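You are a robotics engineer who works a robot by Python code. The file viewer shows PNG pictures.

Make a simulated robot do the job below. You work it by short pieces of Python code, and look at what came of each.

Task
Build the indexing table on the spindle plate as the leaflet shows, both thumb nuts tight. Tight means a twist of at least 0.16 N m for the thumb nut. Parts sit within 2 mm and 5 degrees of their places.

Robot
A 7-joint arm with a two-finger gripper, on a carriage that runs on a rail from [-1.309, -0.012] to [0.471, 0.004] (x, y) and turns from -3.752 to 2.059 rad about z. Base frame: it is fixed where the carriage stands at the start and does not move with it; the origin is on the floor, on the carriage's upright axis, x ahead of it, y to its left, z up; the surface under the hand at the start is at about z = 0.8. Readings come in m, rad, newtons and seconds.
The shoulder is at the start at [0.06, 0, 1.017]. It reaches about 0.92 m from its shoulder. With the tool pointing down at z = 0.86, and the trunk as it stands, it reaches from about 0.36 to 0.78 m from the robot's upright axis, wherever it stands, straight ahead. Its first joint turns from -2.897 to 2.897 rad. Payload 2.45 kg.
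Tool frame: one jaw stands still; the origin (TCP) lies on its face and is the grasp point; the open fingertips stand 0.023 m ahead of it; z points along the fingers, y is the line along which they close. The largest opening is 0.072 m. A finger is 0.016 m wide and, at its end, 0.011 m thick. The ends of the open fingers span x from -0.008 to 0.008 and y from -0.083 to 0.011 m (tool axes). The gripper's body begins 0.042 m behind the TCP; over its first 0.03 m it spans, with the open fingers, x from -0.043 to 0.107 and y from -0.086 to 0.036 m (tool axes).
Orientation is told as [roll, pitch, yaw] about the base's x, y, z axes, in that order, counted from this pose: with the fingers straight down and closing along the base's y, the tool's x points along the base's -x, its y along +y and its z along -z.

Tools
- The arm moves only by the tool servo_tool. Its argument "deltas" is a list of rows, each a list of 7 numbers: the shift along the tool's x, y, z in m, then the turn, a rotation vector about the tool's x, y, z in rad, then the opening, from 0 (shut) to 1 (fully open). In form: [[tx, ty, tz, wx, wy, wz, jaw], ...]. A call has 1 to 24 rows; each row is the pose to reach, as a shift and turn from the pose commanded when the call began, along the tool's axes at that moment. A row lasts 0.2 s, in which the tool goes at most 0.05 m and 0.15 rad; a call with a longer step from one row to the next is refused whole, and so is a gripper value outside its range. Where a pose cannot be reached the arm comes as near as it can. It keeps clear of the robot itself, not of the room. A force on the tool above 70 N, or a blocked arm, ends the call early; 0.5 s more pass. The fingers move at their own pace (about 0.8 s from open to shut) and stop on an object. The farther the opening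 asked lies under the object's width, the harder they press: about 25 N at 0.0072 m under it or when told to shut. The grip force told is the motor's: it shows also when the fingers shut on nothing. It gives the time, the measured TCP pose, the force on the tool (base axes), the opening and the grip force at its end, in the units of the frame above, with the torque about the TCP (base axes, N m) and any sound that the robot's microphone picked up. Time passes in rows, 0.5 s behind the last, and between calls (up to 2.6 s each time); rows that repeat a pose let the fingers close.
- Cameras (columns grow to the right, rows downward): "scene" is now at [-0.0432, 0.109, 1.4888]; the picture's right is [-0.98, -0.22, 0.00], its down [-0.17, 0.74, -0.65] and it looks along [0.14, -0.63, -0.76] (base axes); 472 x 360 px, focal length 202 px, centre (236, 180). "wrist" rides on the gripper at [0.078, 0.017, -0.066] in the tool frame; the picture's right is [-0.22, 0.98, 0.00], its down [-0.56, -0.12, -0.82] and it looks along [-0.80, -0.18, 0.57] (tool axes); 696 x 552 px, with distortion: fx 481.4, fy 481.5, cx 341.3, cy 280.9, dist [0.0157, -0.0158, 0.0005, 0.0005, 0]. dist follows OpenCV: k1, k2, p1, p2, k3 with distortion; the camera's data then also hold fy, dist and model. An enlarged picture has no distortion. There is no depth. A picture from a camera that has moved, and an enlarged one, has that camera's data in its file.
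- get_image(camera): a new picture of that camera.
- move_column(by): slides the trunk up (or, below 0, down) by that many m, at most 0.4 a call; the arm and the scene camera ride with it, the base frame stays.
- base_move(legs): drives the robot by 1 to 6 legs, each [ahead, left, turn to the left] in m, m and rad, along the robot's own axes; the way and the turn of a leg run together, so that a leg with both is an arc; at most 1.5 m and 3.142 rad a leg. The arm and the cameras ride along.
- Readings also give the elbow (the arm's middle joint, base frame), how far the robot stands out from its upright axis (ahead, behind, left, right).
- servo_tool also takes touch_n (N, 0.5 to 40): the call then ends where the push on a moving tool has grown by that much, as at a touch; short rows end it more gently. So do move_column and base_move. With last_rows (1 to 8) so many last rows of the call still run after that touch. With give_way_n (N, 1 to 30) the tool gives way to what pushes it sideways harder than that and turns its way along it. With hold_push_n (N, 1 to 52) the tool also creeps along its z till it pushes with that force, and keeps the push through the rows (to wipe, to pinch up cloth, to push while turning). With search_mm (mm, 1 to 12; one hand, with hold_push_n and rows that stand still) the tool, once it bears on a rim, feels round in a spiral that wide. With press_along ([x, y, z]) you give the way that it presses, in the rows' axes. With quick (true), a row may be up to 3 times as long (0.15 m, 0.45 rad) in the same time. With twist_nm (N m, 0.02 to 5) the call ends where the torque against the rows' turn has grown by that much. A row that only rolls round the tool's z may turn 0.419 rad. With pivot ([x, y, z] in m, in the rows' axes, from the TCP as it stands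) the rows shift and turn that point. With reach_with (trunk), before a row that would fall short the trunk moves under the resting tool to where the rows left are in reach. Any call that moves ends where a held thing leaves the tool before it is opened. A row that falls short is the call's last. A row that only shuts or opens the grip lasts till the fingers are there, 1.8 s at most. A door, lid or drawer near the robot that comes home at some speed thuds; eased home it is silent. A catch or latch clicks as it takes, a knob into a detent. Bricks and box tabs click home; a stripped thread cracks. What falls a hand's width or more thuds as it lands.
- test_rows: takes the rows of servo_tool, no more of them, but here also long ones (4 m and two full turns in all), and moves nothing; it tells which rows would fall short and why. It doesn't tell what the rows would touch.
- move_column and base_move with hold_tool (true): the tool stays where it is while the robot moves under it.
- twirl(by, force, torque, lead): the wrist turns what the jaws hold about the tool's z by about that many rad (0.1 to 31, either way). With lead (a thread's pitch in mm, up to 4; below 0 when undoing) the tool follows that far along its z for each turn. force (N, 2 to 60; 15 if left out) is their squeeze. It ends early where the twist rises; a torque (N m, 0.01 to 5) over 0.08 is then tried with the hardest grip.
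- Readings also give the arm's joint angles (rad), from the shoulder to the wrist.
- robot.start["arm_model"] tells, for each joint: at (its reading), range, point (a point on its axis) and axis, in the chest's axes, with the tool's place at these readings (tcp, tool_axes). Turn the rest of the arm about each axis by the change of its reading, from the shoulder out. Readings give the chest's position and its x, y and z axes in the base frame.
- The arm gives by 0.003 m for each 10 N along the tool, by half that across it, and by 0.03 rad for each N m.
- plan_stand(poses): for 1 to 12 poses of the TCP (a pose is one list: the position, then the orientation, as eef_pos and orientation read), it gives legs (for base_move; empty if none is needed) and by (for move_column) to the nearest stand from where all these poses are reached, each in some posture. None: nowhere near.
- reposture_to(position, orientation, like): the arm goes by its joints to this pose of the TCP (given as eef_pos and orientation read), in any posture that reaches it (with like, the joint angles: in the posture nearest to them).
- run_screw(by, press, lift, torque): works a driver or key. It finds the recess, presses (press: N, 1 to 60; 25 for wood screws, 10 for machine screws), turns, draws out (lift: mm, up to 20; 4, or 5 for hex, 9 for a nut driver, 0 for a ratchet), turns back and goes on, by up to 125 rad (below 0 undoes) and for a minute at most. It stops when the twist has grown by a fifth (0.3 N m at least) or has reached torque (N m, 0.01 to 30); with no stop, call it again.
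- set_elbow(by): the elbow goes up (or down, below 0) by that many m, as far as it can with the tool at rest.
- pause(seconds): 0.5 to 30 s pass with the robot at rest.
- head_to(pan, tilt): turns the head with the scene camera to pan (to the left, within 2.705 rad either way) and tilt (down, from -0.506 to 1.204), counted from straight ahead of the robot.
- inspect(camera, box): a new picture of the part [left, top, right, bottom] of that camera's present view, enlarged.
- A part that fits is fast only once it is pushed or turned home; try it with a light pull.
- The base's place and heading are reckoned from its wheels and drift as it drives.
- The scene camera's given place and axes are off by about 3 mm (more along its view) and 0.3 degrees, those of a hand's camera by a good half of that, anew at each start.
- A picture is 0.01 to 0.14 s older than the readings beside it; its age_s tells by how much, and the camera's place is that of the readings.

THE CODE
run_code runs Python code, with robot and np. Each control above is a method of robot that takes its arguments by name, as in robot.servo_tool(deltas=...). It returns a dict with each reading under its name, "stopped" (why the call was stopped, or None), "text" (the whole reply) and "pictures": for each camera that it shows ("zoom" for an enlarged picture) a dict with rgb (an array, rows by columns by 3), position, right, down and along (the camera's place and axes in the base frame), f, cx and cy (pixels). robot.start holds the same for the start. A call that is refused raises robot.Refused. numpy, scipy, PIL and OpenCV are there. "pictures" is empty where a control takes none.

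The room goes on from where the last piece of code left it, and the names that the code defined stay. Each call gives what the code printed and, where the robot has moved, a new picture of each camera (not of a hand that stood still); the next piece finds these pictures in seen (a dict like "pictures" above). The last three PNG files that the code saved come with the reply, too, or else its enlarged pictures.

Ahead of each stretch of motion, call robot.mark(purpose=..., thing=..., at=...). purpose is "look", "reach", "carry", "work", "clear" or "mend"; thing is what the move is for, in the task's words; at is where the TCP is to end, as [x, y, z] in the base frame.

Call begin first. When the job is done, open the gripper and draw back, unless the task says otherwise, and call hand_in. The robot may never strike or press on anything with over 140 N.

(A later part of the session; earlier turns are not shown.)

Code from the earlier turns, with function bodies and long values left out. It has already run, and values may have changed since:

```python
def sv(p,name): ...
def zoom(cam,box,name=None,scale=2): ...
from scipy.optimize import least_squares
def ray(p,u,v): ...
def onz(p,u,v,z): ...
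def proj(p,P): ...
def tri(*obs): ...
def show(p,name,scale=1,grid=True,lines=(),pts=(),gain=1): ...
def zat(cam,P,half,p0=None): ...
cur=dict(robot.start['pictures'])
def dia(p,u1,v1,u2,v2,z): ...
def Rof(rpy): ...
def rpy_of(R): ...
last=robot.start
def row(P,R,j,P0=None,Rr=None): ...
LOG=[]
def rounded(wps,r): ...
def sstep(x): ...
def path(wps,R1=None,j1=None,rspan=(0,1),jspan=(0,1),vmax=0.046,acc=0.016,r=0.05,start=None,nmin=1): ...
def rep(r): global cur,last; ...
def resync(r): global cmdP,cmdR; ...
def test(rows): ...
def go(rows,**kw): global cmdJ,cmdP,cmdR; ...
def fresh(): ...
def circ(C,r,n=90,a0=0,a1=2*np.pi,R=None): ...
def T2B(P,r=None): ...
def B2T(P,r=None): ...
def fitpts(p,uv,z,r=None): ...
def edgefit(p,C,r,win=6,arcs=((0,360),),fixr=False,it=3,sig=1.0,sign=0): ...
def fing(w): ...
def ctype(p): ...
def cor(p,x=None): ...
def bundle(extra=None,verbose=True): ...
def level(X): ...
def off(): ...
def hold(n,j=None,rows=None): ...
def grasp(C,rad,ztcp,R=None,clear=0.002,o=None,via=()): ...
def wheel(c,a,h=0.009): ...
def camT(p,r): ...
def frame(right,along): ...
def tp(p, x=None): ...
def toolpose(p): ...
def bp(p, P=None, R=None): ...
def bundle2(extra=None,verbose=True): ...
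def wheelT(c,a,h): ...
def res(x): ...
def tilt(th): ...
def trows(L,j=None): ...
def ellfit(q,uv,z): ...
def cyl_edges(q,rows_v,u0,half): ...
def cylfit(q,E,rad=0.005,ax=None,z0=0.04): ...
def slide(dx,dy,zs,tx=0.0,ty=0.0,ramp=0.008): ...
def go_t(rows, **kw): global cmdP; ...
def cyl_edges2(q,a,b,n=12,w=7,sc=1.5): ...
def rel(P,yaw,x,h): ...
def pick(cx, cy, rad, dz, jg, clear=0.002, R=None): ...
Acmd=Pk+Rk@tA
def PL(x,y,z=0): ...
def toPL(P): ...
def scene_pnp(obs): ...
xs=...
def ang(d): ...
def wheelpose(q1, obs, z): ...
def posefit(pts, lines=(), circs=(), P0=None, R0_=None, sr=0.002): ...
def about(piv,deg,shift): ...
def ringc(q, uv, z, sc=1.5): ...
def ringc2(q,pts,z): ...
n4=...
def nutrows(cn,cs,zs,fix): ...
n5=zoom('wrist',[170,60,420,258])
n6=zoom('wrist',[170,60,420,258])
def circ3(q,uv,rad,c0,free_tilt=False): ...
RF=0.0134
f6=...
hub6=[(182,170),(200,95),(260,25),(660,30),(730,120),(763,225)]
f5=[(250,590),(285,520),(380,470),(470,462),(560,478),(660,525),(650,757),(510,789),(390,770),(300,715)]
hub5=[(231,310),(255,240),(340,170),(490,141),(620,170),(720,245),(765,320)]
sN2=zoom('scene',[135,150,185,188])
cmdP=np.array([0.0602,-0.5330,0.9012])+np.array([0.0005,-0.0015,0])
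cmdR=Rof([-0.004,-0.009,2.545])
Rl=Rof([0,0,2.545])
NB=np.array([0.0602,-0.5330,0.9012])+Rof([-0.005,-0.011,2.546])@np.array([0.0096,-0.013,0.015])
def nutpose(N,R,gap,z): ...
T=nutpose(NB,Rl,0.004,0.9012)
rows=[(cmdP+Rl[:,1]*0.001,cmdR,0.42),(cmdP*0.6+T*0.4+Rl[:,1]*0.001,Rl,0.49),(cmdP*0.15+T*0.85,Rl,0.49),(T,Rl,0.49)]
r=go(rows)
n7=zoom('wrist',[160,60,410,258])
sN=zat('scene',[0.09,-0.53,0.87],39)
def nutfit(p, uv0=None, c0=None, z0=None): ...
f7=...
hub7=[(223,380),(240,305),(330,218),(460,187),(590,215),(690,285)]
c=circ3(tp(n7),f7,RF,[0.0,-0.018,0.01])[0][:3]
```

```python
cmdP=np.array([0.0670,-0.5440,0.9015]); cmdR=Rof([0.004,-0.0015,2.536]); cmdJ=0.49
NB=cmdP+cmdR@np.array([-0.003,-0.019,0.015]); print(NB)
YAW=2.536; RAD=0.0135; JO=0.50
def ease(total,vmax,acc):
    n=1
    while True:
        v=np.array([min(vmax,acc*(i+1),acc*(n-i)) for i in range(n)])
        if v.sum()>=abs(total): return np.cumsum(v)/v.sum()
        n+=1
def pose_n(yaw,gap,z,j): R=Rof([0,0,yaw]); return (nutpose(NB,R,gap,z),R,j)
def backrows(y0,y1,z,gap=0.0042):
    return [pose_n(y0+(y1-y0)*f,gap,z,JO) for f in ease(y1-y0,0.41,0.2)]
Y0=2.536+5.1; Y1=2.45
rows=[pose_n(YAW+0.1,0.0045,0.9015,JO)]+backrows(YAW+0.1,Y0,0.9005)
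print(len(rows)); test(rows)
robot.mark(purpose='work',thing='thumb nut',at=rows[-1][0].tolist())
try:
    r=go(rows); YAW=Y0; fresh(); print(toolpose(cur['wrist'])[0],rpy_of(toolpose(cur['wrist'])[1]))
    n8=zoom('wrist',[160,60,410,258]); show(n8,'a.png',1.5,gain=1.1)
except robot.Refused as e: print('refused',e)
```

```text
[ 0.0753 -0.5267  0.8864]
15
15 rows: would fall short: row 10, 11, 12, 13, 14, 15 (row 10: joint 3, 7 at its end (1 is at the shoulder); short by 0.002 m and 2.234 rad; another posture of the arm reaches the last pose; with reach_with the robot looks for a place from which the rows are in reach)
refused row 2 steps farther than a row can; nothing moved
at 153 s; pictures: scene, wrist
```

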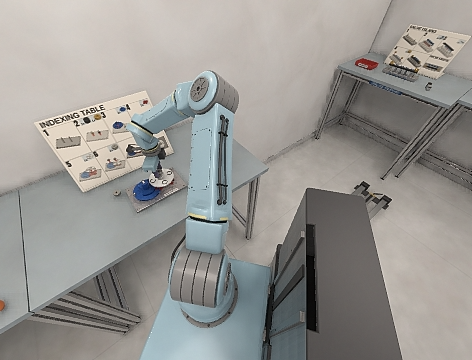

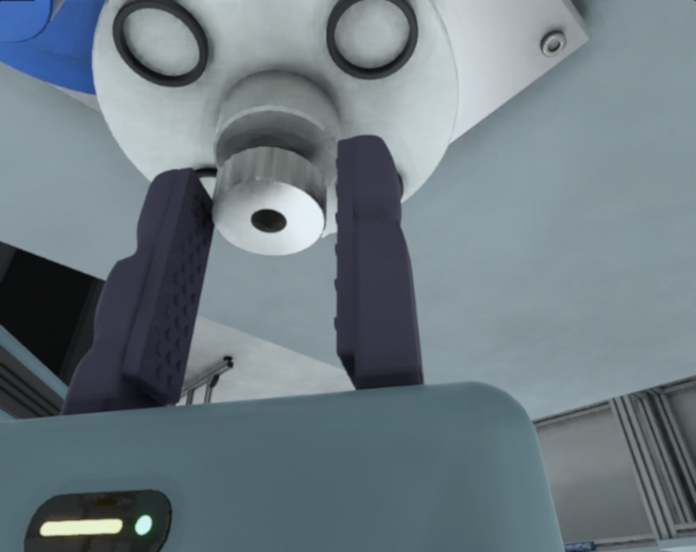

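```python
GAP=0.0042
def roll(L,gap0,**kw):
    # L: rows of (turn about the tool's z, way down, gap of the fixed finger, jaw); the nut's axis stays put
    global cmdP,cmdR,cmdJ,YAW
    D=[]
    for a,dz,gap,j in L:
        sh=(gap-gap0)*np.array([-np.sin(a),np.cos(a)])
        D.append([float(sh[0]),float(sh[1]),float(dz),0.,0.,float(a),float(j)])
    z0=cmdP[2]
    r=robot.servo_tool(deltas=D,pivot=[0,-(RAD+gap0),0],**kw)
    a,dz,gap,j=L[-1]
    if r['stopped']:
        dy=(r['orientation'][2]-YAW); dy=-(((-dy-(-1.0))%(2*np.pi))-1.0) if a>0 else dy
        YAW+=dy; dz=dz*(-dy)/a if a else 0
    else: YAW-=a
    cmdP,cmdR,cmdJ=pose_n(YAW,gap,z0-dz,j); rep(r); return r
robot.mark(purpose='work',thing='thumb nut',at=pose_n(Y0,GAP,0.9008,JO)[0].tolist())
r=go([pose_n(YAW+0.06,GAP,0.9010,JO),pose_n(YAW+0.12,GAP,0.9008,JO)]); YAW+=0.12
r=roll([(-(Y0-YAW)*f,0,GAP,JO) for f in ease(Y0-YAW,0.41,0.2)],GAP); fresh(); print(toolpose(cur['wrist'])[0],rpy_of(toolpose(cur['wrist'])[1]))
n8=zoom('wrist',[160,60,410,258]); show(n8,'a.png',1.5,gain=1.1)
```

```text
stopped: None | t 153.9 pos [0.0663, -0.5431, 0.9008] rpy [-0.003, 0.007, 2.653] F [0.3, 0.3, -0.6] M [0.01, 0.01, -0.02] w 0.0351 g 0.1
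  q [-1.611, -0.935, -2.098, 1.834, -1.288, 1.161, 2.391] chest [0.1053, 0.0013, 1.0163] | cmd [ 0.067  -0.5424  0.9008] [0.    0.    2.656]
  > joints allow a turn about the tool's z of: [0.873, -5.411]
Traceback (most recent call last):
  File "code88", line 20, in <module>
    r=roll([(-(Y0-YAW)*f,0,GAP,JO) for f in ease(Y0-YAW,0.41,0.2)],GAP); fresh(); print(toolpose(cur['wrist'])[0],rpy_of(toolpose(cur['wrist'])[1]))
  File "code88", line 11, in roll
    r=robot.servo_tool(deltas=D,pivot=[0,-(RAD+gap0),0],**kw)
Refused: row 1 steps farther than a row can; nothing moved
at 154 s; pictures: scene, wrist
```

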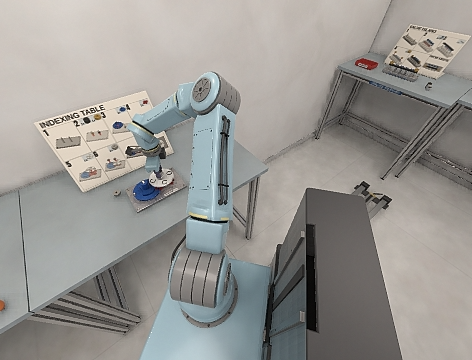

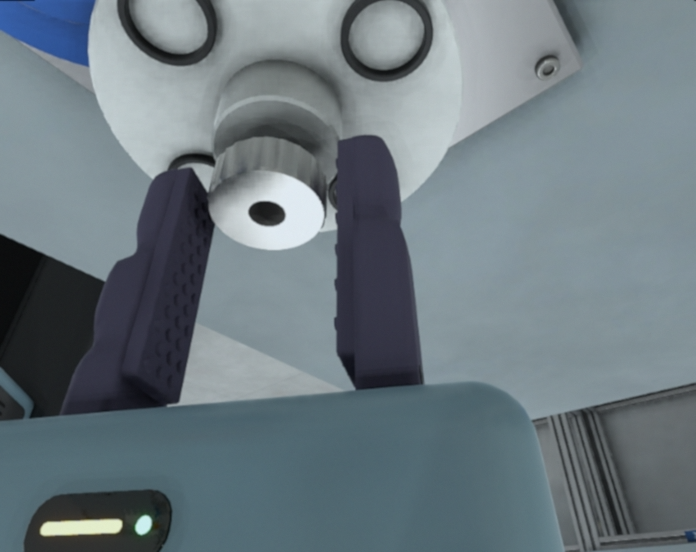

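```python
r=roll([(-(Y0-YAW)*f,0,GAP,JO) for f in ease(Y0-YAW,0.36,0.12)],GAP,quick=True); fresh(); print(toolpose(cur['wrist'])[0],rpy_of(toolpose(cur['wrist'])[1]))
n8=zoom('wrist',[160,60,410,258]); show(n8,'a.png',1.5,gain=1.1)
```

```text
stopped: None | t 157.5 pos [0.0566, -0.5242, 0.9009] rpy [-0.004, 0.0, 1.355] F [0.1, 0.3, 0.9] M [-0.02, 0.02, -0.05] w 0.0351 g 0.1
  q [-1.487, -1.049, -1.902, 1.904, -1.508, 1.325, -2.532] chest [0.1053, 0.0015, 1.0168] | cmd [ 0.058  -0.5229  0.9008] [0.     0.     1.3528]
  > joints allow a turn about the tool's z of: [5.585, -0.349]
[ 0.0577 -0.5227  0.9006] [-0.0043  0.0002  1.359 ]
at 157 s; pictures: scene, wrist, a.png
```

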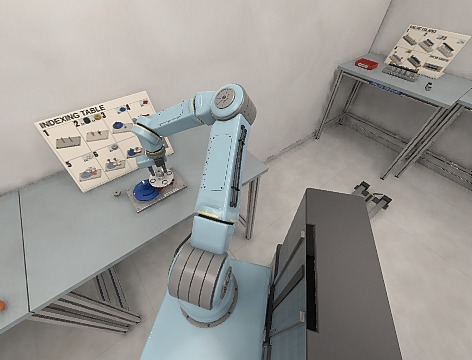

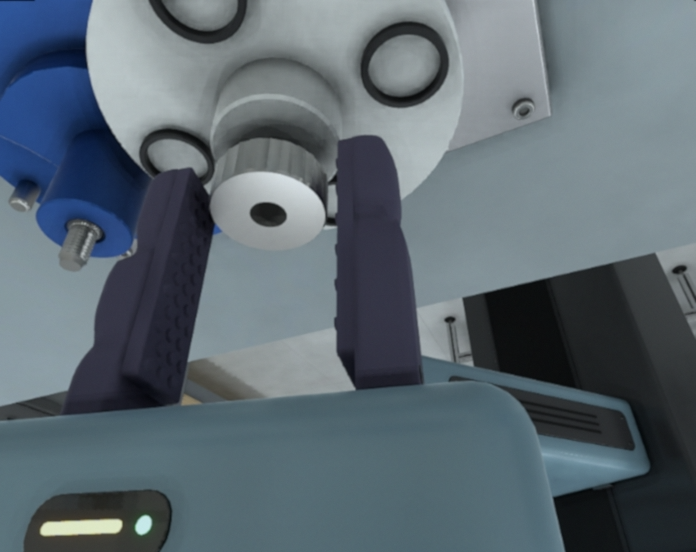

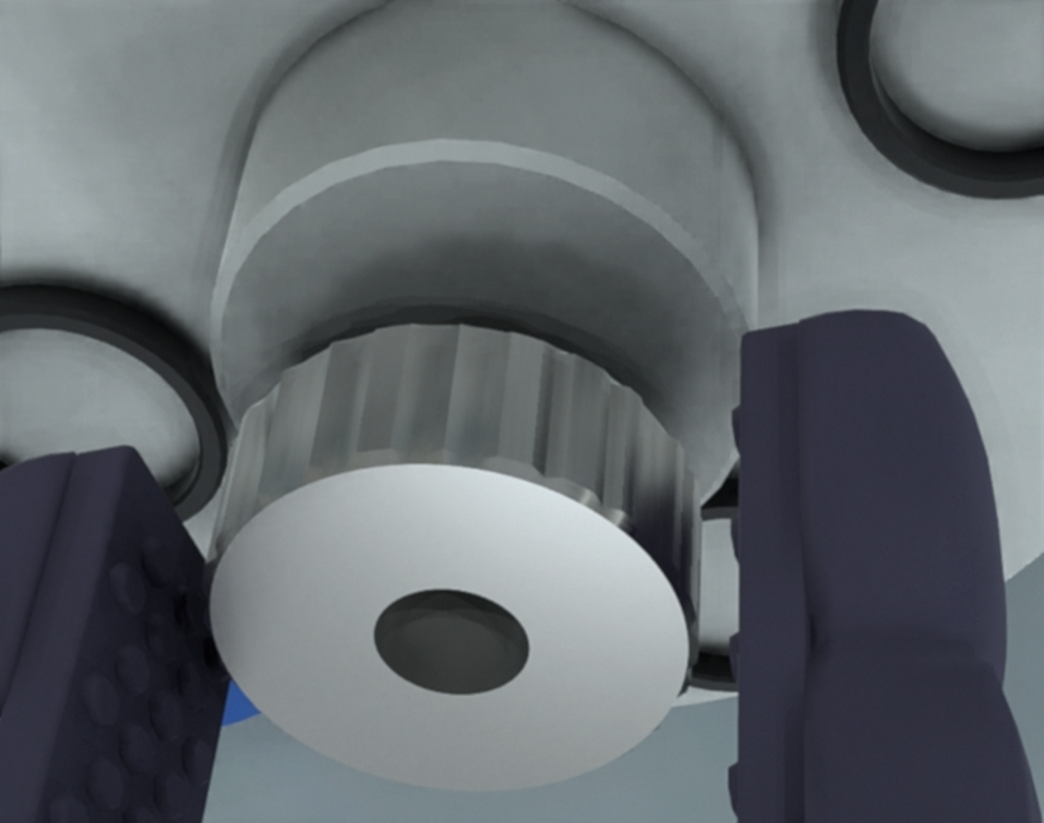

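```python
def nutT(p,uv,z0=0.010):
    C,rr,e=nutfit(p,uv,z0=z0); o=tp(p)['position']; return o+(C-o)*0.00438/rr
c=nutT(n8,(451,641)); print(c)
def torque(r,cen=(0,-0.0135,0.015)):
    a=Rof(r['orientation'])@np.array(cen); return r['moment'][2]-np.cross(a,r['contact_force'])[2]
def scene_nut(P):
    p=zat('scene',P,20); q=cor(p,xs); img=np.asarray(p['rgb']).astype(float).mean(2)
    return p,q
NB=NB+cmdR@np.array([c[0],c[1]+RAD+GAP,0])*0.7
JN=0.315
rows=[pose_n(YAW,0.0015,cmdP[2],0.42),pose_n(YAW,0,cmdP[2]-0.0002,JN),pose_n(YAW,0,cmdP[2]-0.0004,JN)]
robot.mark(purpose='work',thing='thumb nut',at=pose_n(Y1,0,0.8994,JN)[0].tolist())
r=go(rows)
tot=YAW-Y1
r=roll([(tot*f,tot*f/(2*np.pi)*0.00125,0,JN) for f in ease(tot,0.28,0.1)],0,quick=True,twist_nm=0.22); print('nut torque',torque(r),YAW)
fresh(); n9=zoom('wrist',[160,60,410,258]); show(n9,'a.png',1.5,gain=1.1)
sN=zat('scene',[0.09,-0.53,0.87],39); show(sN,'b.png',2)
```

```text
[ 0.0002 -0.0179  0.0104]
stopped: None | t 158.5 pos [0.0619, -0.5254, 0.9009] rpy [-0.005, 0.0, 1.354] F [2.1, 3.2, -0.1] M [0.0, -0.01, 0.01] w 0.0265 g 15.1
  q [-1.497, -1.051, -1.902, 1.901, -1.506, 1.325, -2.522] chest [0.1054, 0.0016, 1.0168] | cmd [ 0.0622 -0.5239  0.9004] [0.     0.     1.3528]
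  > joints allow a turn about the tool's z of: [5.585, -0.349]
stopped: None | t 163.1 pos [0.067, -0.5369, 0.8992] rpy [0.0, 0.001, 2.447] F [-0.5, 0.0, 0.2] M [0.01, 0.01, -0.03] w 0.0265 g 14.6
  q [-1.613, -0.918, -2.112, 1.855, -1.276, 1.138, 2.609] chest [0.1059, 0.0006, 1.0144] | cmd [ 0.0668 -0.5373  0.8994] [0.   0.   2.45]
  > joints allow a turn about the tool's z of: [0.524, -5.585]
nut torque -0.0351813223100978 2.4499999999999993
at 163 s; pictures: scene, wrist, a.png, b.png
```

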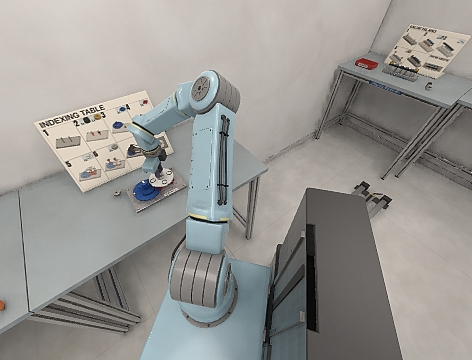

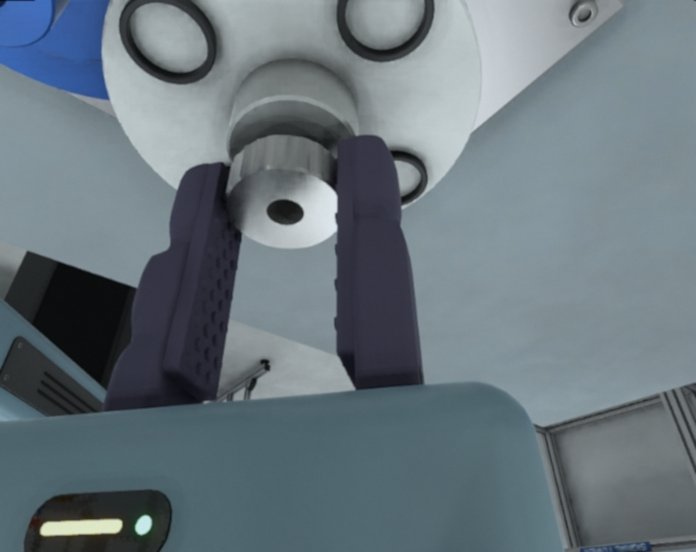

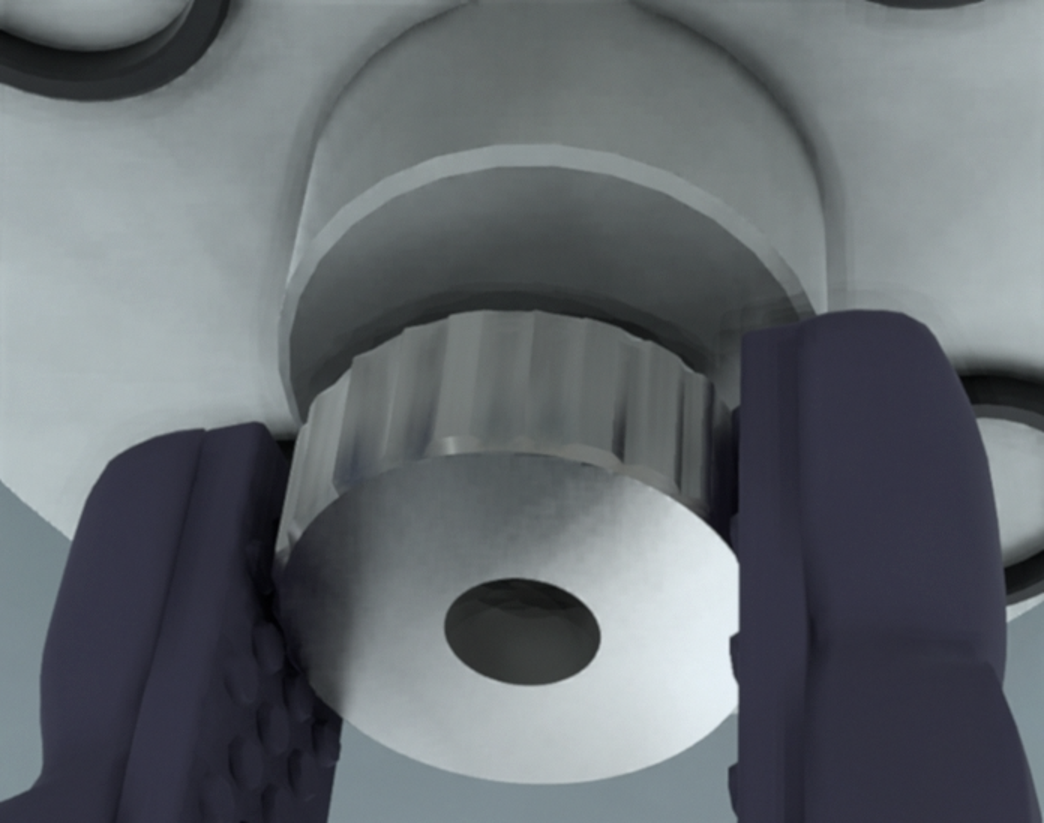

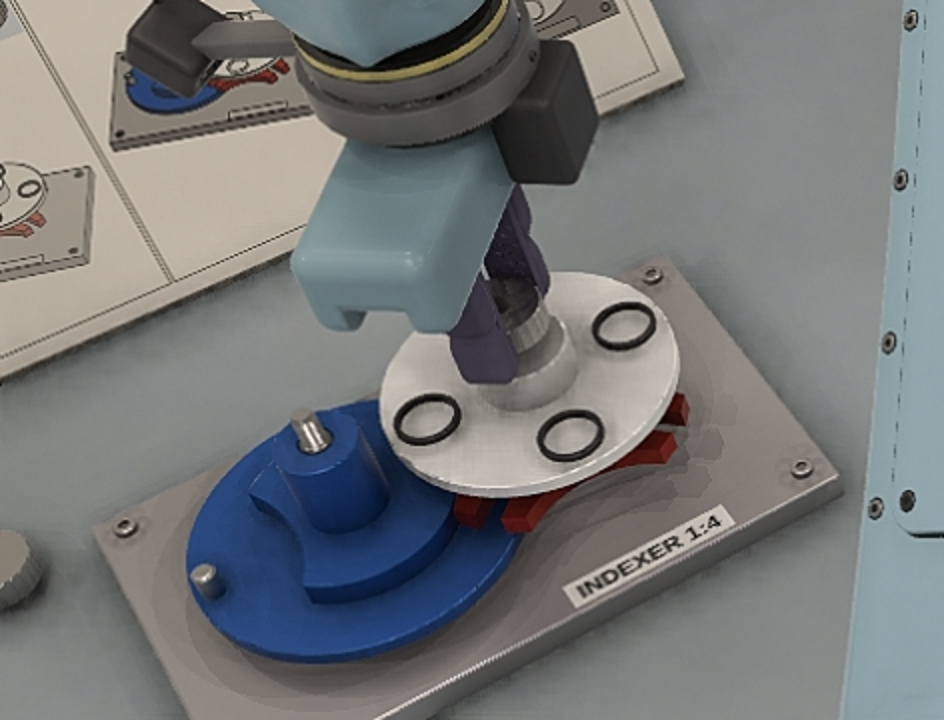

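```python
def regrip(y0,jg=None):
    jg=JN if jg is None else jg
    tot=y0-YAW
    L=[(0,0,0.002,0.44),(0,0,GAP,JO)]+[(-tot*f,0,GAP,JO) for f in ease(tot,0.40,0.14)]+[(-tot,0,0.0015,0.42),(-tot,0,0,jg),(-tot,0,0,jg)]
    return roll(L,0,quick=True)
def stroke(y1,vmax=0.3,tw=0.2):
    tot=YAW-y1
    return roll([(tot*f,tot*f/(2*np.pi)*0.00125,0,cmdJ) for f in ease(tot,vmax,0.1)],0,quick=True,twist_nm=tw)
import io,contextlib
def quiet(f,*a,**k):
    with contextlib.redirect_stdout(io.StringIO()): r=f(*a,**k)
    print(f.__name__,'t',r['time'],'stop',r['stopped'],'z',r['eef_pos'][2],'yaw',r['orientation'][2],'F',r['contact_force'],'tq %.3f'%torque(r),'w',r['gripper_width'],r['grip_force'],[l for l in r['text'].splitlines() if 'sound' in l or 'click' in l or 'crack' in l])
    return r
robot.mark(purpose='work',thing='thumb nut',at=[*cmdP[:2],0.8935])
for k in range(4):
    r=quiet(regrip,Y0)
    if r['stopped'] or np.linalg.norm(r['contact_force'])>10: break
    r=quiet(stroke,Y1)
    fresh(); p=zoom('wrist',[160,60,410,258]); print('   nut in hand',nutT(p,(522,632)))
    if r['stopped'] or np.linalg.norm(r['contact_force'])>10: break
show(p,'a.png',1.5,gain=1.1)
sN=zat('scene',[0.09,-0.53,0.87],39); show(sN,'b.png',2)
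```

```text
regrip t 167.5 stop None z 0.9006 yaw 1.353 F [0.8, 0.1, 0.2] tq -0.054 w 0.0265 14.6 []
stroke t 171.9 stop None z 0.8991 yaw 2.451 F [-1.0, 1.5, 0.2] tq 0.017 w 0.0265 14.8 []
   nut in hand [ 0.0001 -0.0135  0.01  ]
regrip t 176.1 stop None z 0.8987 yaw 1.353 F [-1.3, 2.6, -0.6] tq -0.031 w 0.0265 14.4 []
stroke t 180.9 stop None z 0.8961 yaw 2.451 F [1.0, -0.1, 0.1] tq -0.029 w 0.0265 13.9 []
   nut in hand [ 0.0001 -0.0135  0.0089]
regrip t 185.2 stop None z 0.8994 yaw 1.354 F [-1.5, 2.1, 0.2] tq -0.043 w 0.0265 14.7 []
stroke t 189.6 stop None z 0.898 yaw 2.445 F [-2.6, -2.8, 0.5] tq 0.068 w 0.0265 14.6 []
   nut in hand [ 0.0004 -0.0134  0.0105]
regrip t 194.3 stop None z 0.8981 yaw 1.352 F [1.3, -1.0, 3.6] tq 0.069 w 0.0272 14.3 []
stroke t 201.3 stop None z 0.895 yaw 2.449 F [0.2, 0.6, 0.1] tq 0.107 w 0.0272 13.6 []
   nut in hand [ 0.0022 -0.0131  0.0091]
at 201 s; pictures: scene, wrist, a.png, b.png
```

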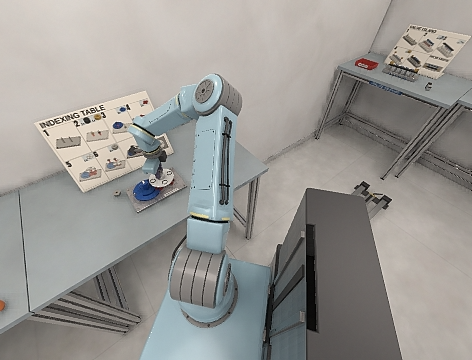

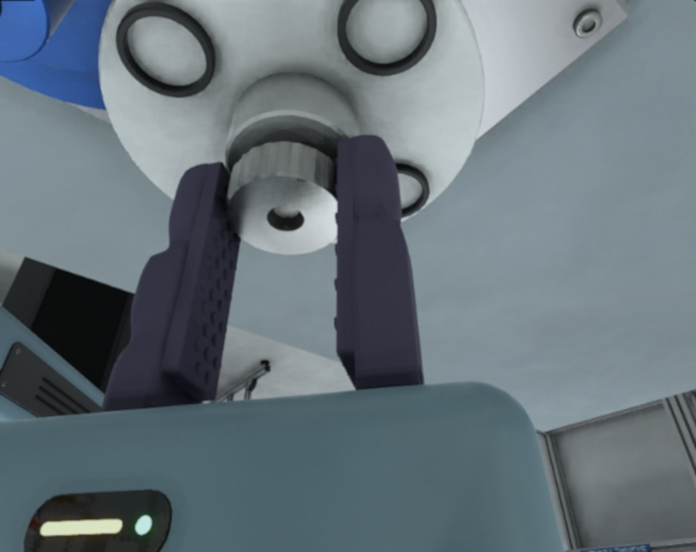

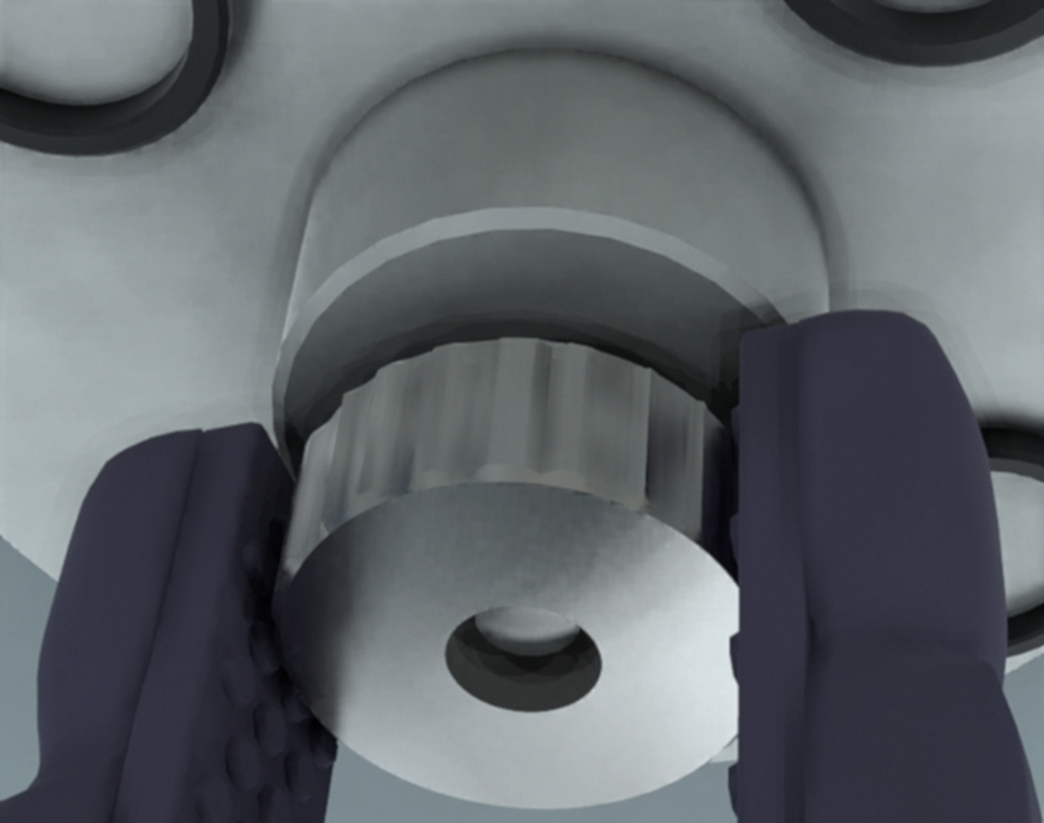

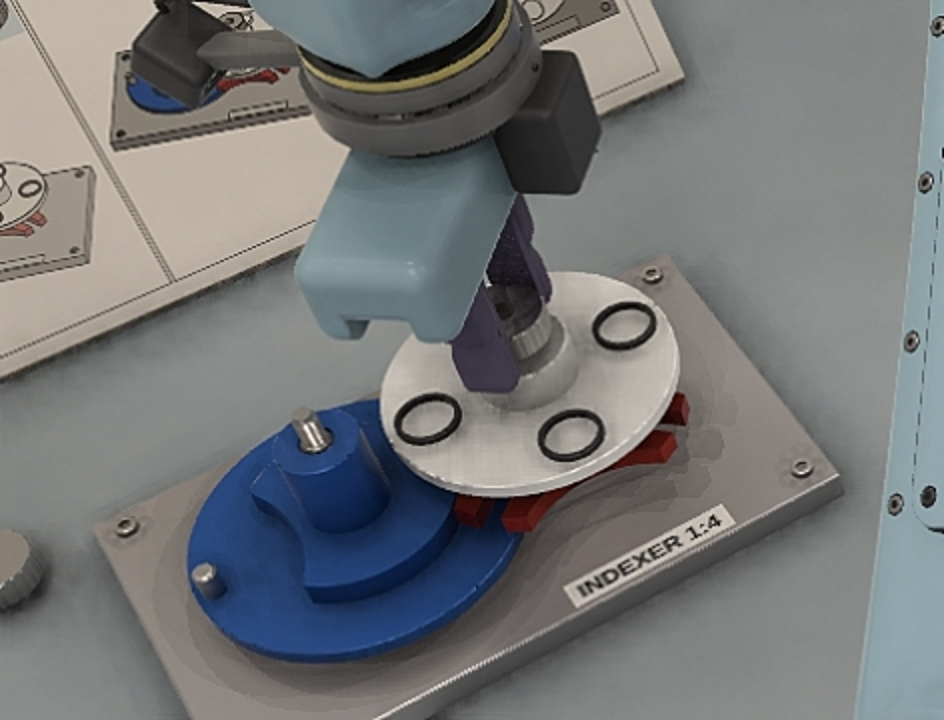

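```python
n10=p; q=tp(n10)
hole=[(445,655),(462,622),(585,630),(602,665),(580,700),(532,712),(470,695)]
face=[(275,610),(300,555),(380,503),(500,482),(620,502),(720,568),(700,762),(550,809),(420,785),(335,735)]
cn=circ3(q,face,RF,[0,-.0135,.009])[0][:3]; print('nut',cn,ellfit(q,hole,cn[2])[:2])
for dz in (0.001,0.0015,0.002,0.0025,0.003): print(dz,ellfit(q,[(474,618),(487,642),(530,656),(568,647),(581,628)],cn[2]+dz)[:2])
for dz in (0.016,0.017,0.018,0.019): print('hub',dz,ellfit(q,[(273,390),(300,305),(400,228),(530,206),(660,232),(760,290)],cn[2]+dz)[:2])
q9=tp(n9); cn9=circ3(q9,[(280,590),(310,530),(400,470),(510,452),(620,470),(730,545),(700,742),(550,784),(420,765),(345,718)],RF,[0,-.0135,.009])[0][:3]; print(cn9)
for dz in (0.020,0.021,0.022,0.023): print('hub then',dz,ellfit(q9,[(279,335),(300,255),(400,168),(530,143),(660,170),(770,250)],cn9[2]+dz)[:2])
print(LOG[-1]['text'])
```

```text
nut [ 0.0002 -0.0136  0.0083] (array([ 0.    , -0.0135,  0.0083]), np.float64(0.00439953734918149))
0.001 (array([ 0.0022, -0.0126,  0.0093]), np.float64(0.0029893371276179925))
0.0015 (array([ 0.0017, -0.0128,  0.0098]), np.float64(0.0030085875293375496))
0.002 (array([ 0.0012, -0.013 ,  0.0103]), np.float64(0.0030278378319342145))
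0.0025 (array([ 0.0007, -0.0132,  0.0108]), np.float64(0.003047087908001524))
0.003 (array([ 0.0002, -0.0134,  0.0113]), np.float64(0.003066337634745752))
hub 0.016 (array([ 0.0015, -0.0123,  0.0243]), np.float64(0.01660742063199602))
hub 0.017 (array([ 0.0006, -0.0126,  0.0253]), np.float64(0.016786719333868643))
hub 0.018 (array([-0.0002, -0.013 ,  0.0263]), np.float64(0.016966021225460346))
hub 0.019 (array([-0.0011, -0.0133,  0.0273]), np.float64(0.01714534370168982))
[ 0.0012 -0.013   0.0092]
hub then 0.02 (array([ 0.0023, -0.0125,  0.0292]), np.float64(0.016345445248262886))
hub then 0.021 (array([ 0.0015, -0.0128,  0.0302]), np.float64(0.016513183178085578))
hub then 0.022 (array([ 0.0007, -0.0131,  0.0312]), np.float64(0.016680920943006414))
hub then 0.023 (array([-0.0001, -0.0134,  0.0322]), np.float64(0.016848658654661796))
time: 201.3
eef_pos: [0.067, -0.5392, 0.895]
orientation: [-0.002, 0.001, 2.449]
contact_force: [0.2, 0.6, 0.1]
moment: [0.01, -0.03, 0.11]
gripper_width: 0.0272
grip_force: 13.6
joint angles: [-1.599, -0.953, -2.08, 1.854, -1.326, 1.168, 2.623]
elbow: [-0.0865, -0.3003, 1.237]
joints allow a turn about the tool's z of: [0.349, -5.585]
trunk travel left (down, up): [-0.499, 0.091]
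robot x, y, heading: [0.1026, -0.0014, -0.866]
stands out: [0.494, 1.136, 0.519, 1.325]
chest position: [0.1057, 0.0003, 1.0156]
chest axes: [[0.6487, -0.7611, 0.0001], [0.7611, 0.6487, 0.0], [0.0, 0.0001, 1.0]]
head pan, tilt: [-1.351, 0.864]
at 201 s; pictures: none, as the robot has not moved
```

```python
robot.mark(purpose='work',thing='thumb nut',at=[*cmdP[:2],0.8945])
r=quiet(regrip,YAW+3.6,0.0)
def slow(tot,step,tw):
    n=int(round(tot/step)); return roll([(step*(k+1),step*(k+1)/(2*np.pi)*0.00125,0,cmdJ) for k in range(n)],0,twist_nm=tw)
r=quiet(slow,2.0,0.085,0.21); print(YAW,r['text'])
fresh(); p=zoom('wrist',[160,60,410,258]); show(p,'a.png',1.5,gain=1.1)
```

```text
regrip t 204.6 stop None z 0.8961 yaw -0.228 F [-1.2, -2.4, 0.5] tq 0.068 w 0.0265 24.7 []
slow t 205.6 stop stopped in row 3: the torque grew by the amount asked; the commanded pose is now the measured one z 0.8963 yaw -0.333 F [0.5, 0.4, -0.3] tq -0.185 w 0.0265 24.7 []
5.950185307179586 time: 205.6
eef_pos: [0.0795, -0.515, 0.8963]
orientation: [0.0, -0.002, -0.333]
contact_force: [0.5, 0.4, -0.3]
moment: [-0.02, 0.0, -0.18]
gripper_width: 0.0265
grip_force: 24.7
joint angles: [-1.527, -1.026, -1.929, 1.948, -1.487, 1.272, -0.764]
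elbow: [-0.1154, -0.2914, 1.2166]
joints allow a turn about the tool's z of: [3.84, -2.094]
trunk travel left (down, up): [-0.499, 0.091]
robot x, y, heading: [0.1025, -0.0014, -0.866]
stands out: [0.462, 1.136, 0.519, 1.325]
chest position: [0.1057, 0.0003, 1.0153]
chest axes: [[0.6486, -0.7611, 0.0], [0.7611, 0.6486, 0.0], [0.0, 0.0, 1.0]]
head pan, tilt: [-1.351, 0.864]
stopped in row 3: the torque grew by the amount asked; the commanded pose is now the measured one
at 206 s; pictures: scene, wrist, a.png
```

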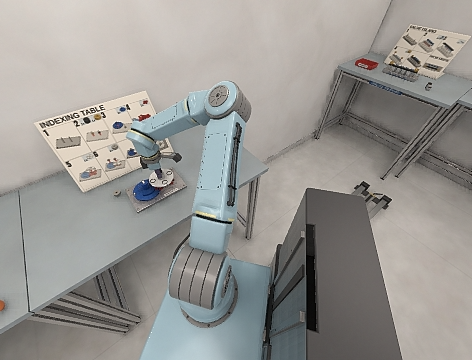

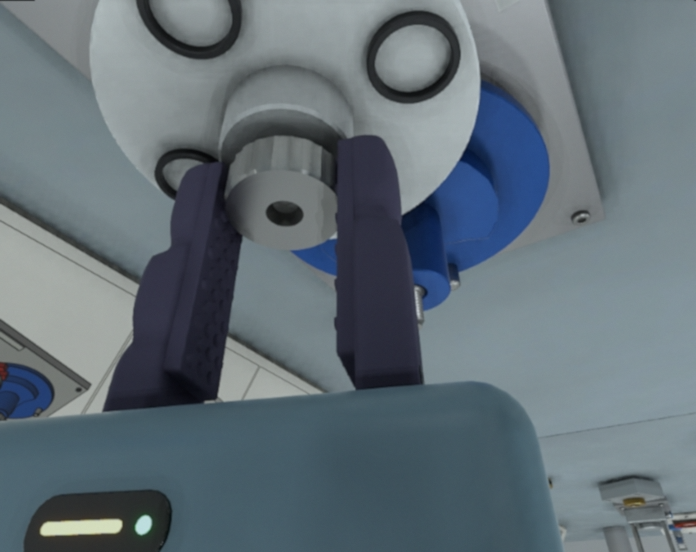

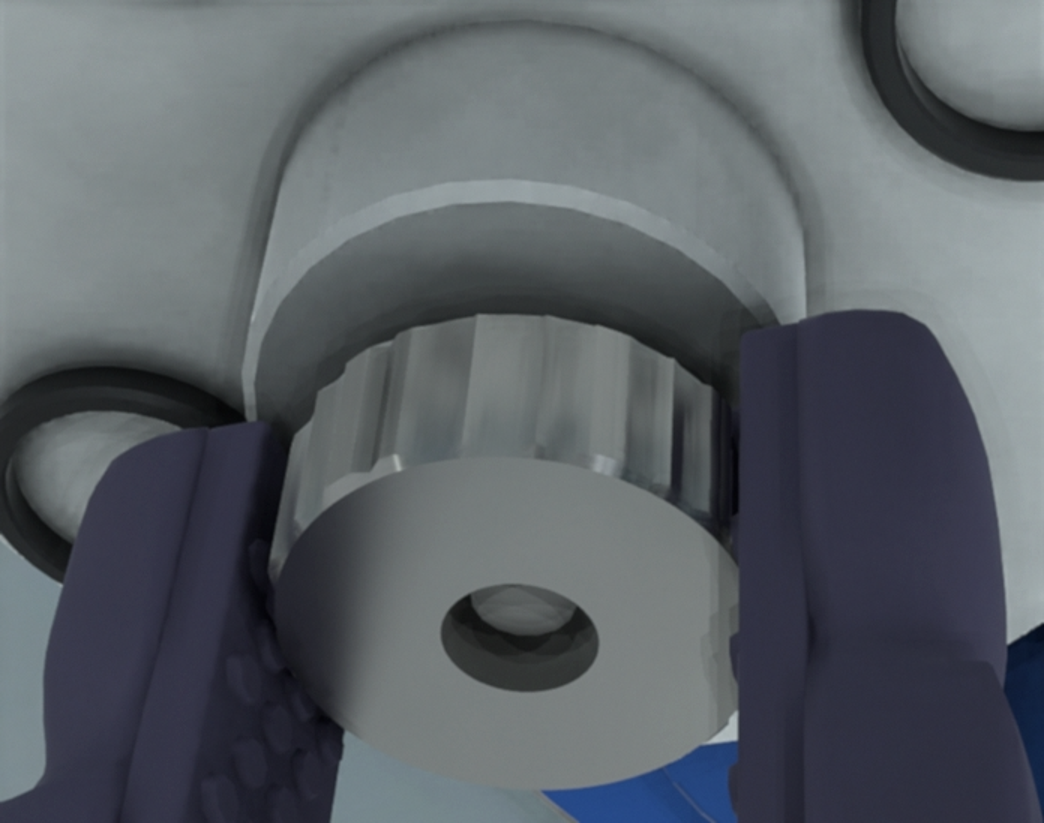

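```python
def nudge(a,n=3):
    return roll([(a*min(1,(k+1)/n),0,0,cmdJ) for k in range(n+3)],0)
r=quiet(nudge,0.035,2); print(r['moment'],r['contact_force'])
```

```text
nudge t 206.6 stop None z 0.8964 yaw -0.35 F [-2.4, 2.1, -2.5] tq 0.240 w 0.0265 25.2 []
[0.02, 0.01, 0.2] [-2.4, 2.1, -2.5]
at 207 s; pictures: scene, wrist
```

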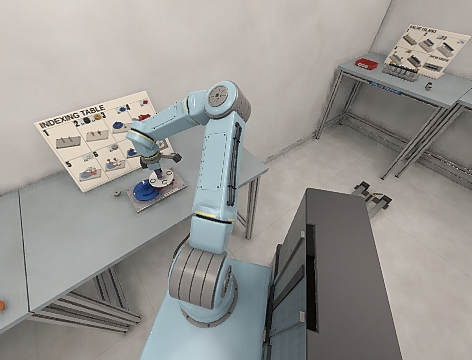

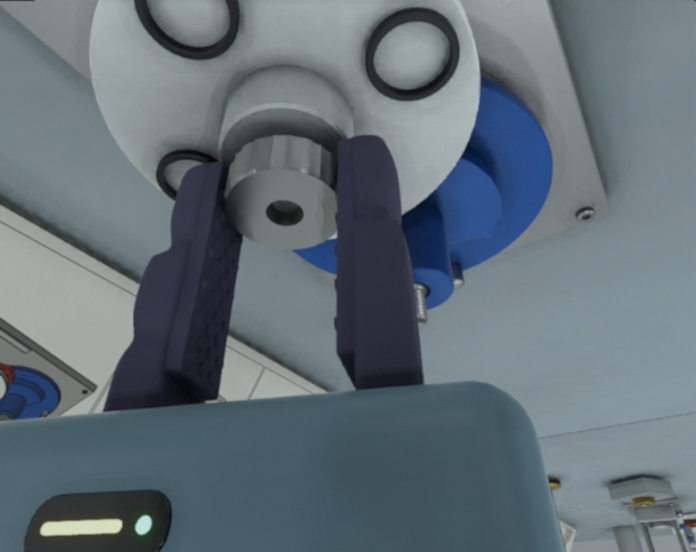

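```python
cmdP[2]=0.8963
nut1=np.array([0.2552,-0.5975,0.816]); R1=Rof([0,0,np.radians(-35)])
H=nut1+R1[:,1]*0.019; H[2]=0.857
rows=trows([(0,0.0005,0,0.46),(0,0.003,0,0.54)])
robot.mark(purpose='clear',thing='thumb nut',at=(rows[-1][0]+[0,0,0.04]).tolist())
rows+=path([rows[-1][0]+[0,0,0.05],H+[-0.02,0.008,0.075],H],R1=R1,rspan=(0.25,0.8),start=rows[-1],j1=0.6,acc=0.010,r=(0.02,0.05))
print(np.array([x[0] for x in rows])); test(rows)
robot.mark(purpose='reach',thing='thumb nut',at=[H[0]-0.003,H[1]-0.004,0.826])
r=go(rows); fresh(); print(toolpose(cur['wrist'])[0])
m1=zoom('wrist',[185,45,375,196]); show(m1,'a.png',1.5,gain=1.3)
sA12=zat('scene',[0.11,-0.55,0.85],39); show(sA12,'b.png',2)
```

```text
[[ 0.0804 -0.5138  0.8963]
 [ 0.0813 -0.5115  0.8963]
 [ 0.0813 -0.5115  0.9027]
 [ 0.0813 -0.5115  0.9184]
 [ 0.0867 -0.5135  0.9415]
 [ 0.1178 -0.5253  0.9431]
 [ 0.1572 -0.5402  0.9397]
 [ 0.1966 -0.5552  0.9363]
 [ 0.2339 -0.5694  0.924 ]
 [ 0.2535 -0.5769  0.8989]
 [ 0.2609 -0.5799  0.8764]
 [ 0.2647 -0.5814  0.8623]
 [ 0.2661 -0.5819  0.857 ]]
13 rows: every row is in reach
stopped: None | t 209.8 pos [0.2671, -0.5807, 0.8574] rpy [0.005, -0.001, -0.6] F [-0.2, 0.1, -0.9] M [0.0, 0.02, 0.0] w 0.0424 g 0.0
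  q [-2.028, -1.145, -2.037, 1.667, -1.499, 1.306, -0.286] chest [0.1058, 0.0002, 1.0154] | cmd [ 0.2661 -0.5819  0.857 ] [ 0.      0.     -0.6109]
  > joints allow a turn about the tool's z of: [3.316, -2.618]
[ 0.2688 -0.5793  0.8562]
at 210 s; pictures: scene, wrist, a.png, b.png
```

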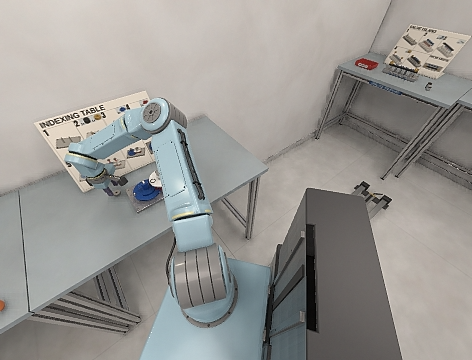

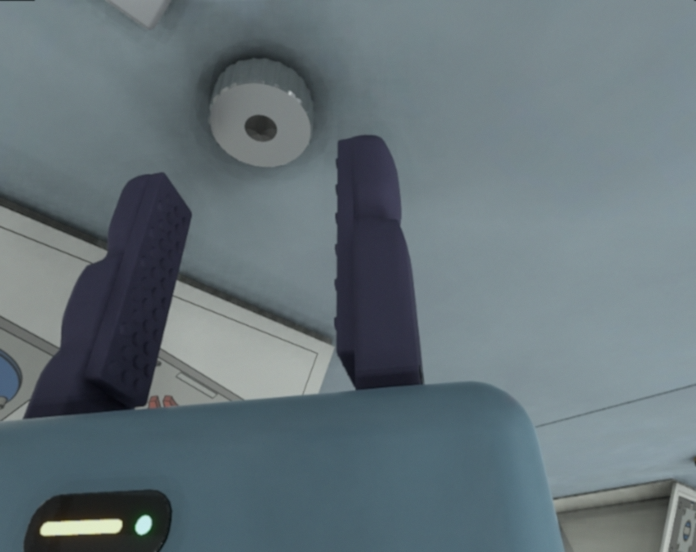

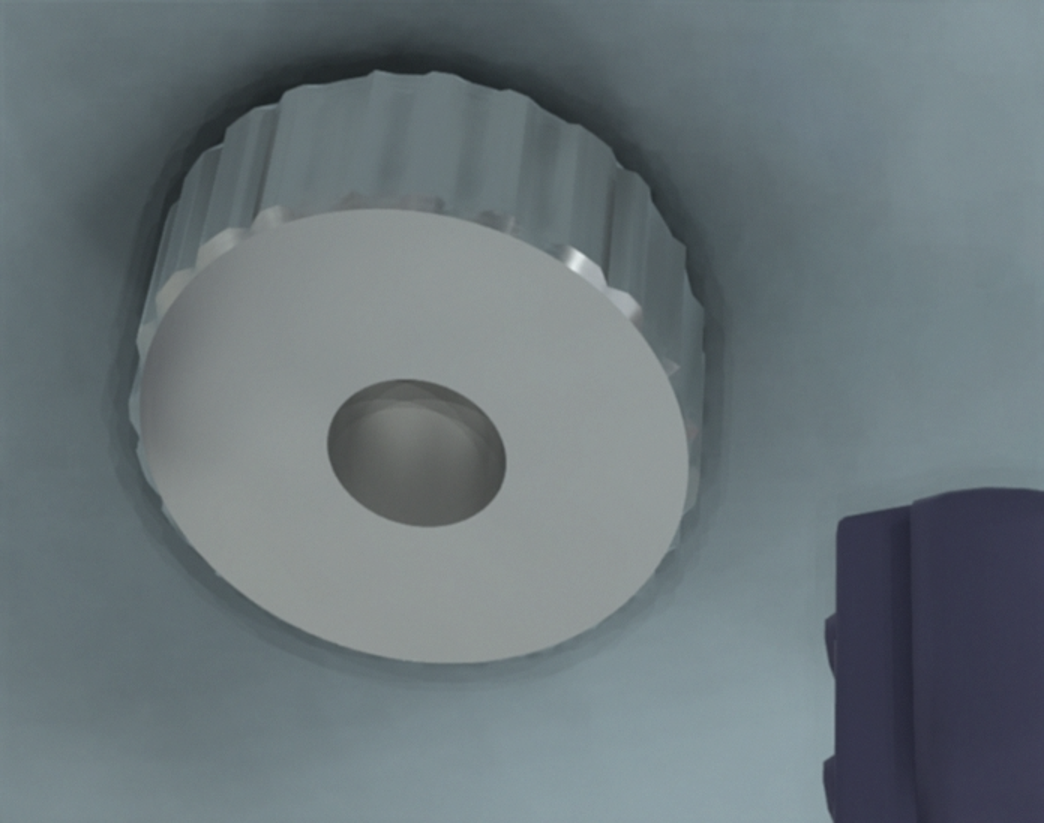

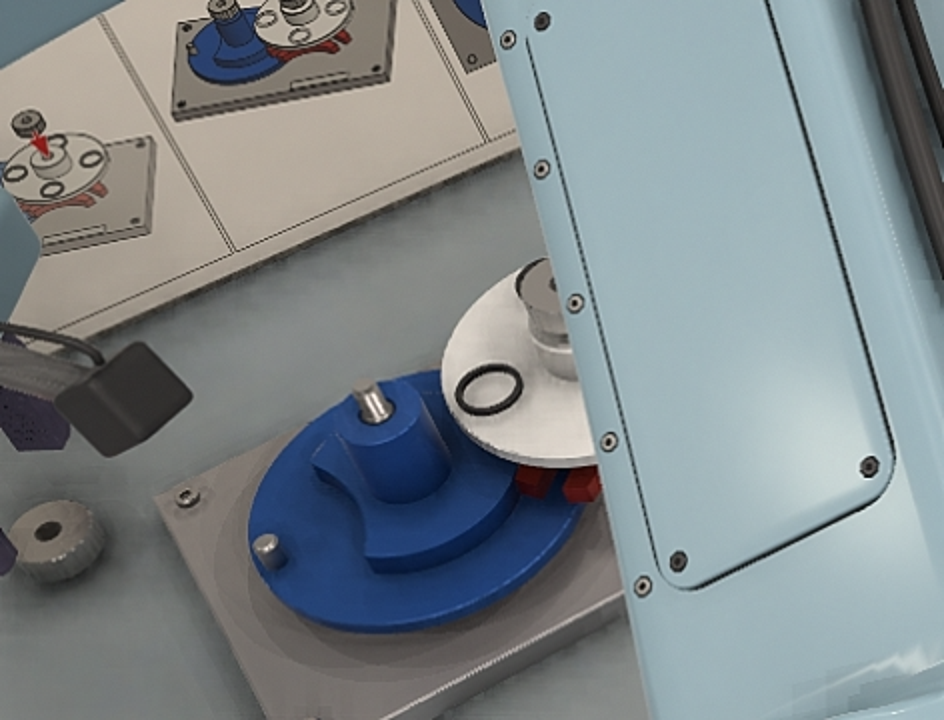

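```python
tpz=toolpose(cur['wrist']); print(rpy_of(tpz[1]))
cmdP=0.5*(np.array(last['eef_pos'])+tpz[0]); cmdR=Rof(0.5*(np.array(last['orientation'])+rpy_of(tpz[1])))
c=nutT(m1,(417,452),0.041); c2=circ3(tp(m1),[(141,400),(175,305),(270,225),(380,208),(510,235),(620,312),(688,440),(660,565),(560,645),(450,663),(310,630),(195,545)],RF,[0,-.02,.041])[0][:3]; print(c,c2)
c=(c+c2)/2
rows=pick(c[0],c[1],0.014,c[2]-0.0098,0.30,clear=0.002,R=Rof([0,0,rpy_of(cmdR)[2]]))
robot.mark(purpose='reach',thing='thumb nut',at=rows[-1][0].tolist())
r=go(rows); fresh(); m2=zoom('wrist',[185,100,385,259]); show(m2,'a.png',1.5,gain=1.3)
if 0.025<r['gripper_width']<0.029 and not r['stopped']:
    inh=np.array([0,-0.0135,0.026]); R1=Rof([0,0,1.47])
    H=Acmd+[0,0,0.017]-R1@inh
    rows=path([cmdP+[0,0,0.112],H+[0.02,-0.01,0.008],H],R1=R1,rspan=(0.1,1.0),r=0.045,vmax=0.03,acc=0.008)
    print(np.array([[*x[0],rpy_of(x[1])[2]] for x in rows])); test(rows)
```

```text
[ 0.0071 -0.0025 -0.5987]
[ 0.003  -0.0217  0.0401] [ 0.0029 -0.0217  0.0403]
stopped: None | t 211.9 pos [0.2608, -0.5858, 0.8269] rpy [-0.003, -0.001, -0.599] F [-0.9, -0.9, 1.1] M [-0.02, -0.02, 0.0] w 0.0266 g 15.0
  q [-2.032, -1.19, -2.073, 1.656, -1.536, 1.264, -0.269] chest [0.1057, 0.0003, 1.0153] | cmd [ 0.2612 -0.5848  0.8263] [ 0.      0.     -0.5993]
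  > joints allow a turn about the tool's z of: [3.316, -2.618]
[[ 0.2612 -0.5848  0.8289 -0.5993]
 [ 0.2612 -0.5848  0.8354 -0.5993]
 [ 0.2612 -0.5848  0.8457 -0.5326]
 [ 0.2612 -0.5848  0.8599 -0.4489]
 [ 0.2612 -0.5848  0.8742 -0.3503]
 [ 0.2612 -0.5848  0.8885 -0.2388]
 [ 0.2606 -0.5845  0.9027 -0.1168]
 [ 0.2573 -0.583   0.9165  0.0138]
 [ 0.2497 -0.5794  0.9279  0.1508]
 [ 0.2383 -0.5741  0.9345  0.292 ]
 [ 0.2255 -0.5681  0.9367  0.4353]
 [ 0.2125 -0.5621  0.9364  0.5787]
 [ 0.1996 -0.5561  0.9358  0.7199]
 [ 0.1866 -0.55    0.9353  0.8569]
 [ 0.1737 -0.544   0.9343  0.9874]
 [ 0.1608 -0.5379  0.9328  1.1095]
 [ 0.1486 -0.532   0.9307  1.2209]
 [ 0.1399 -0.5278  0.9285  1.3196]
 [ 0.1347 -0.5252  0.9267  1.4033]
 [ 0.1327 -0.5242  0.926   1.47  ]]
20 rows: every row is in reach
at 212 s; pictures: scene, wrist, a.png
```

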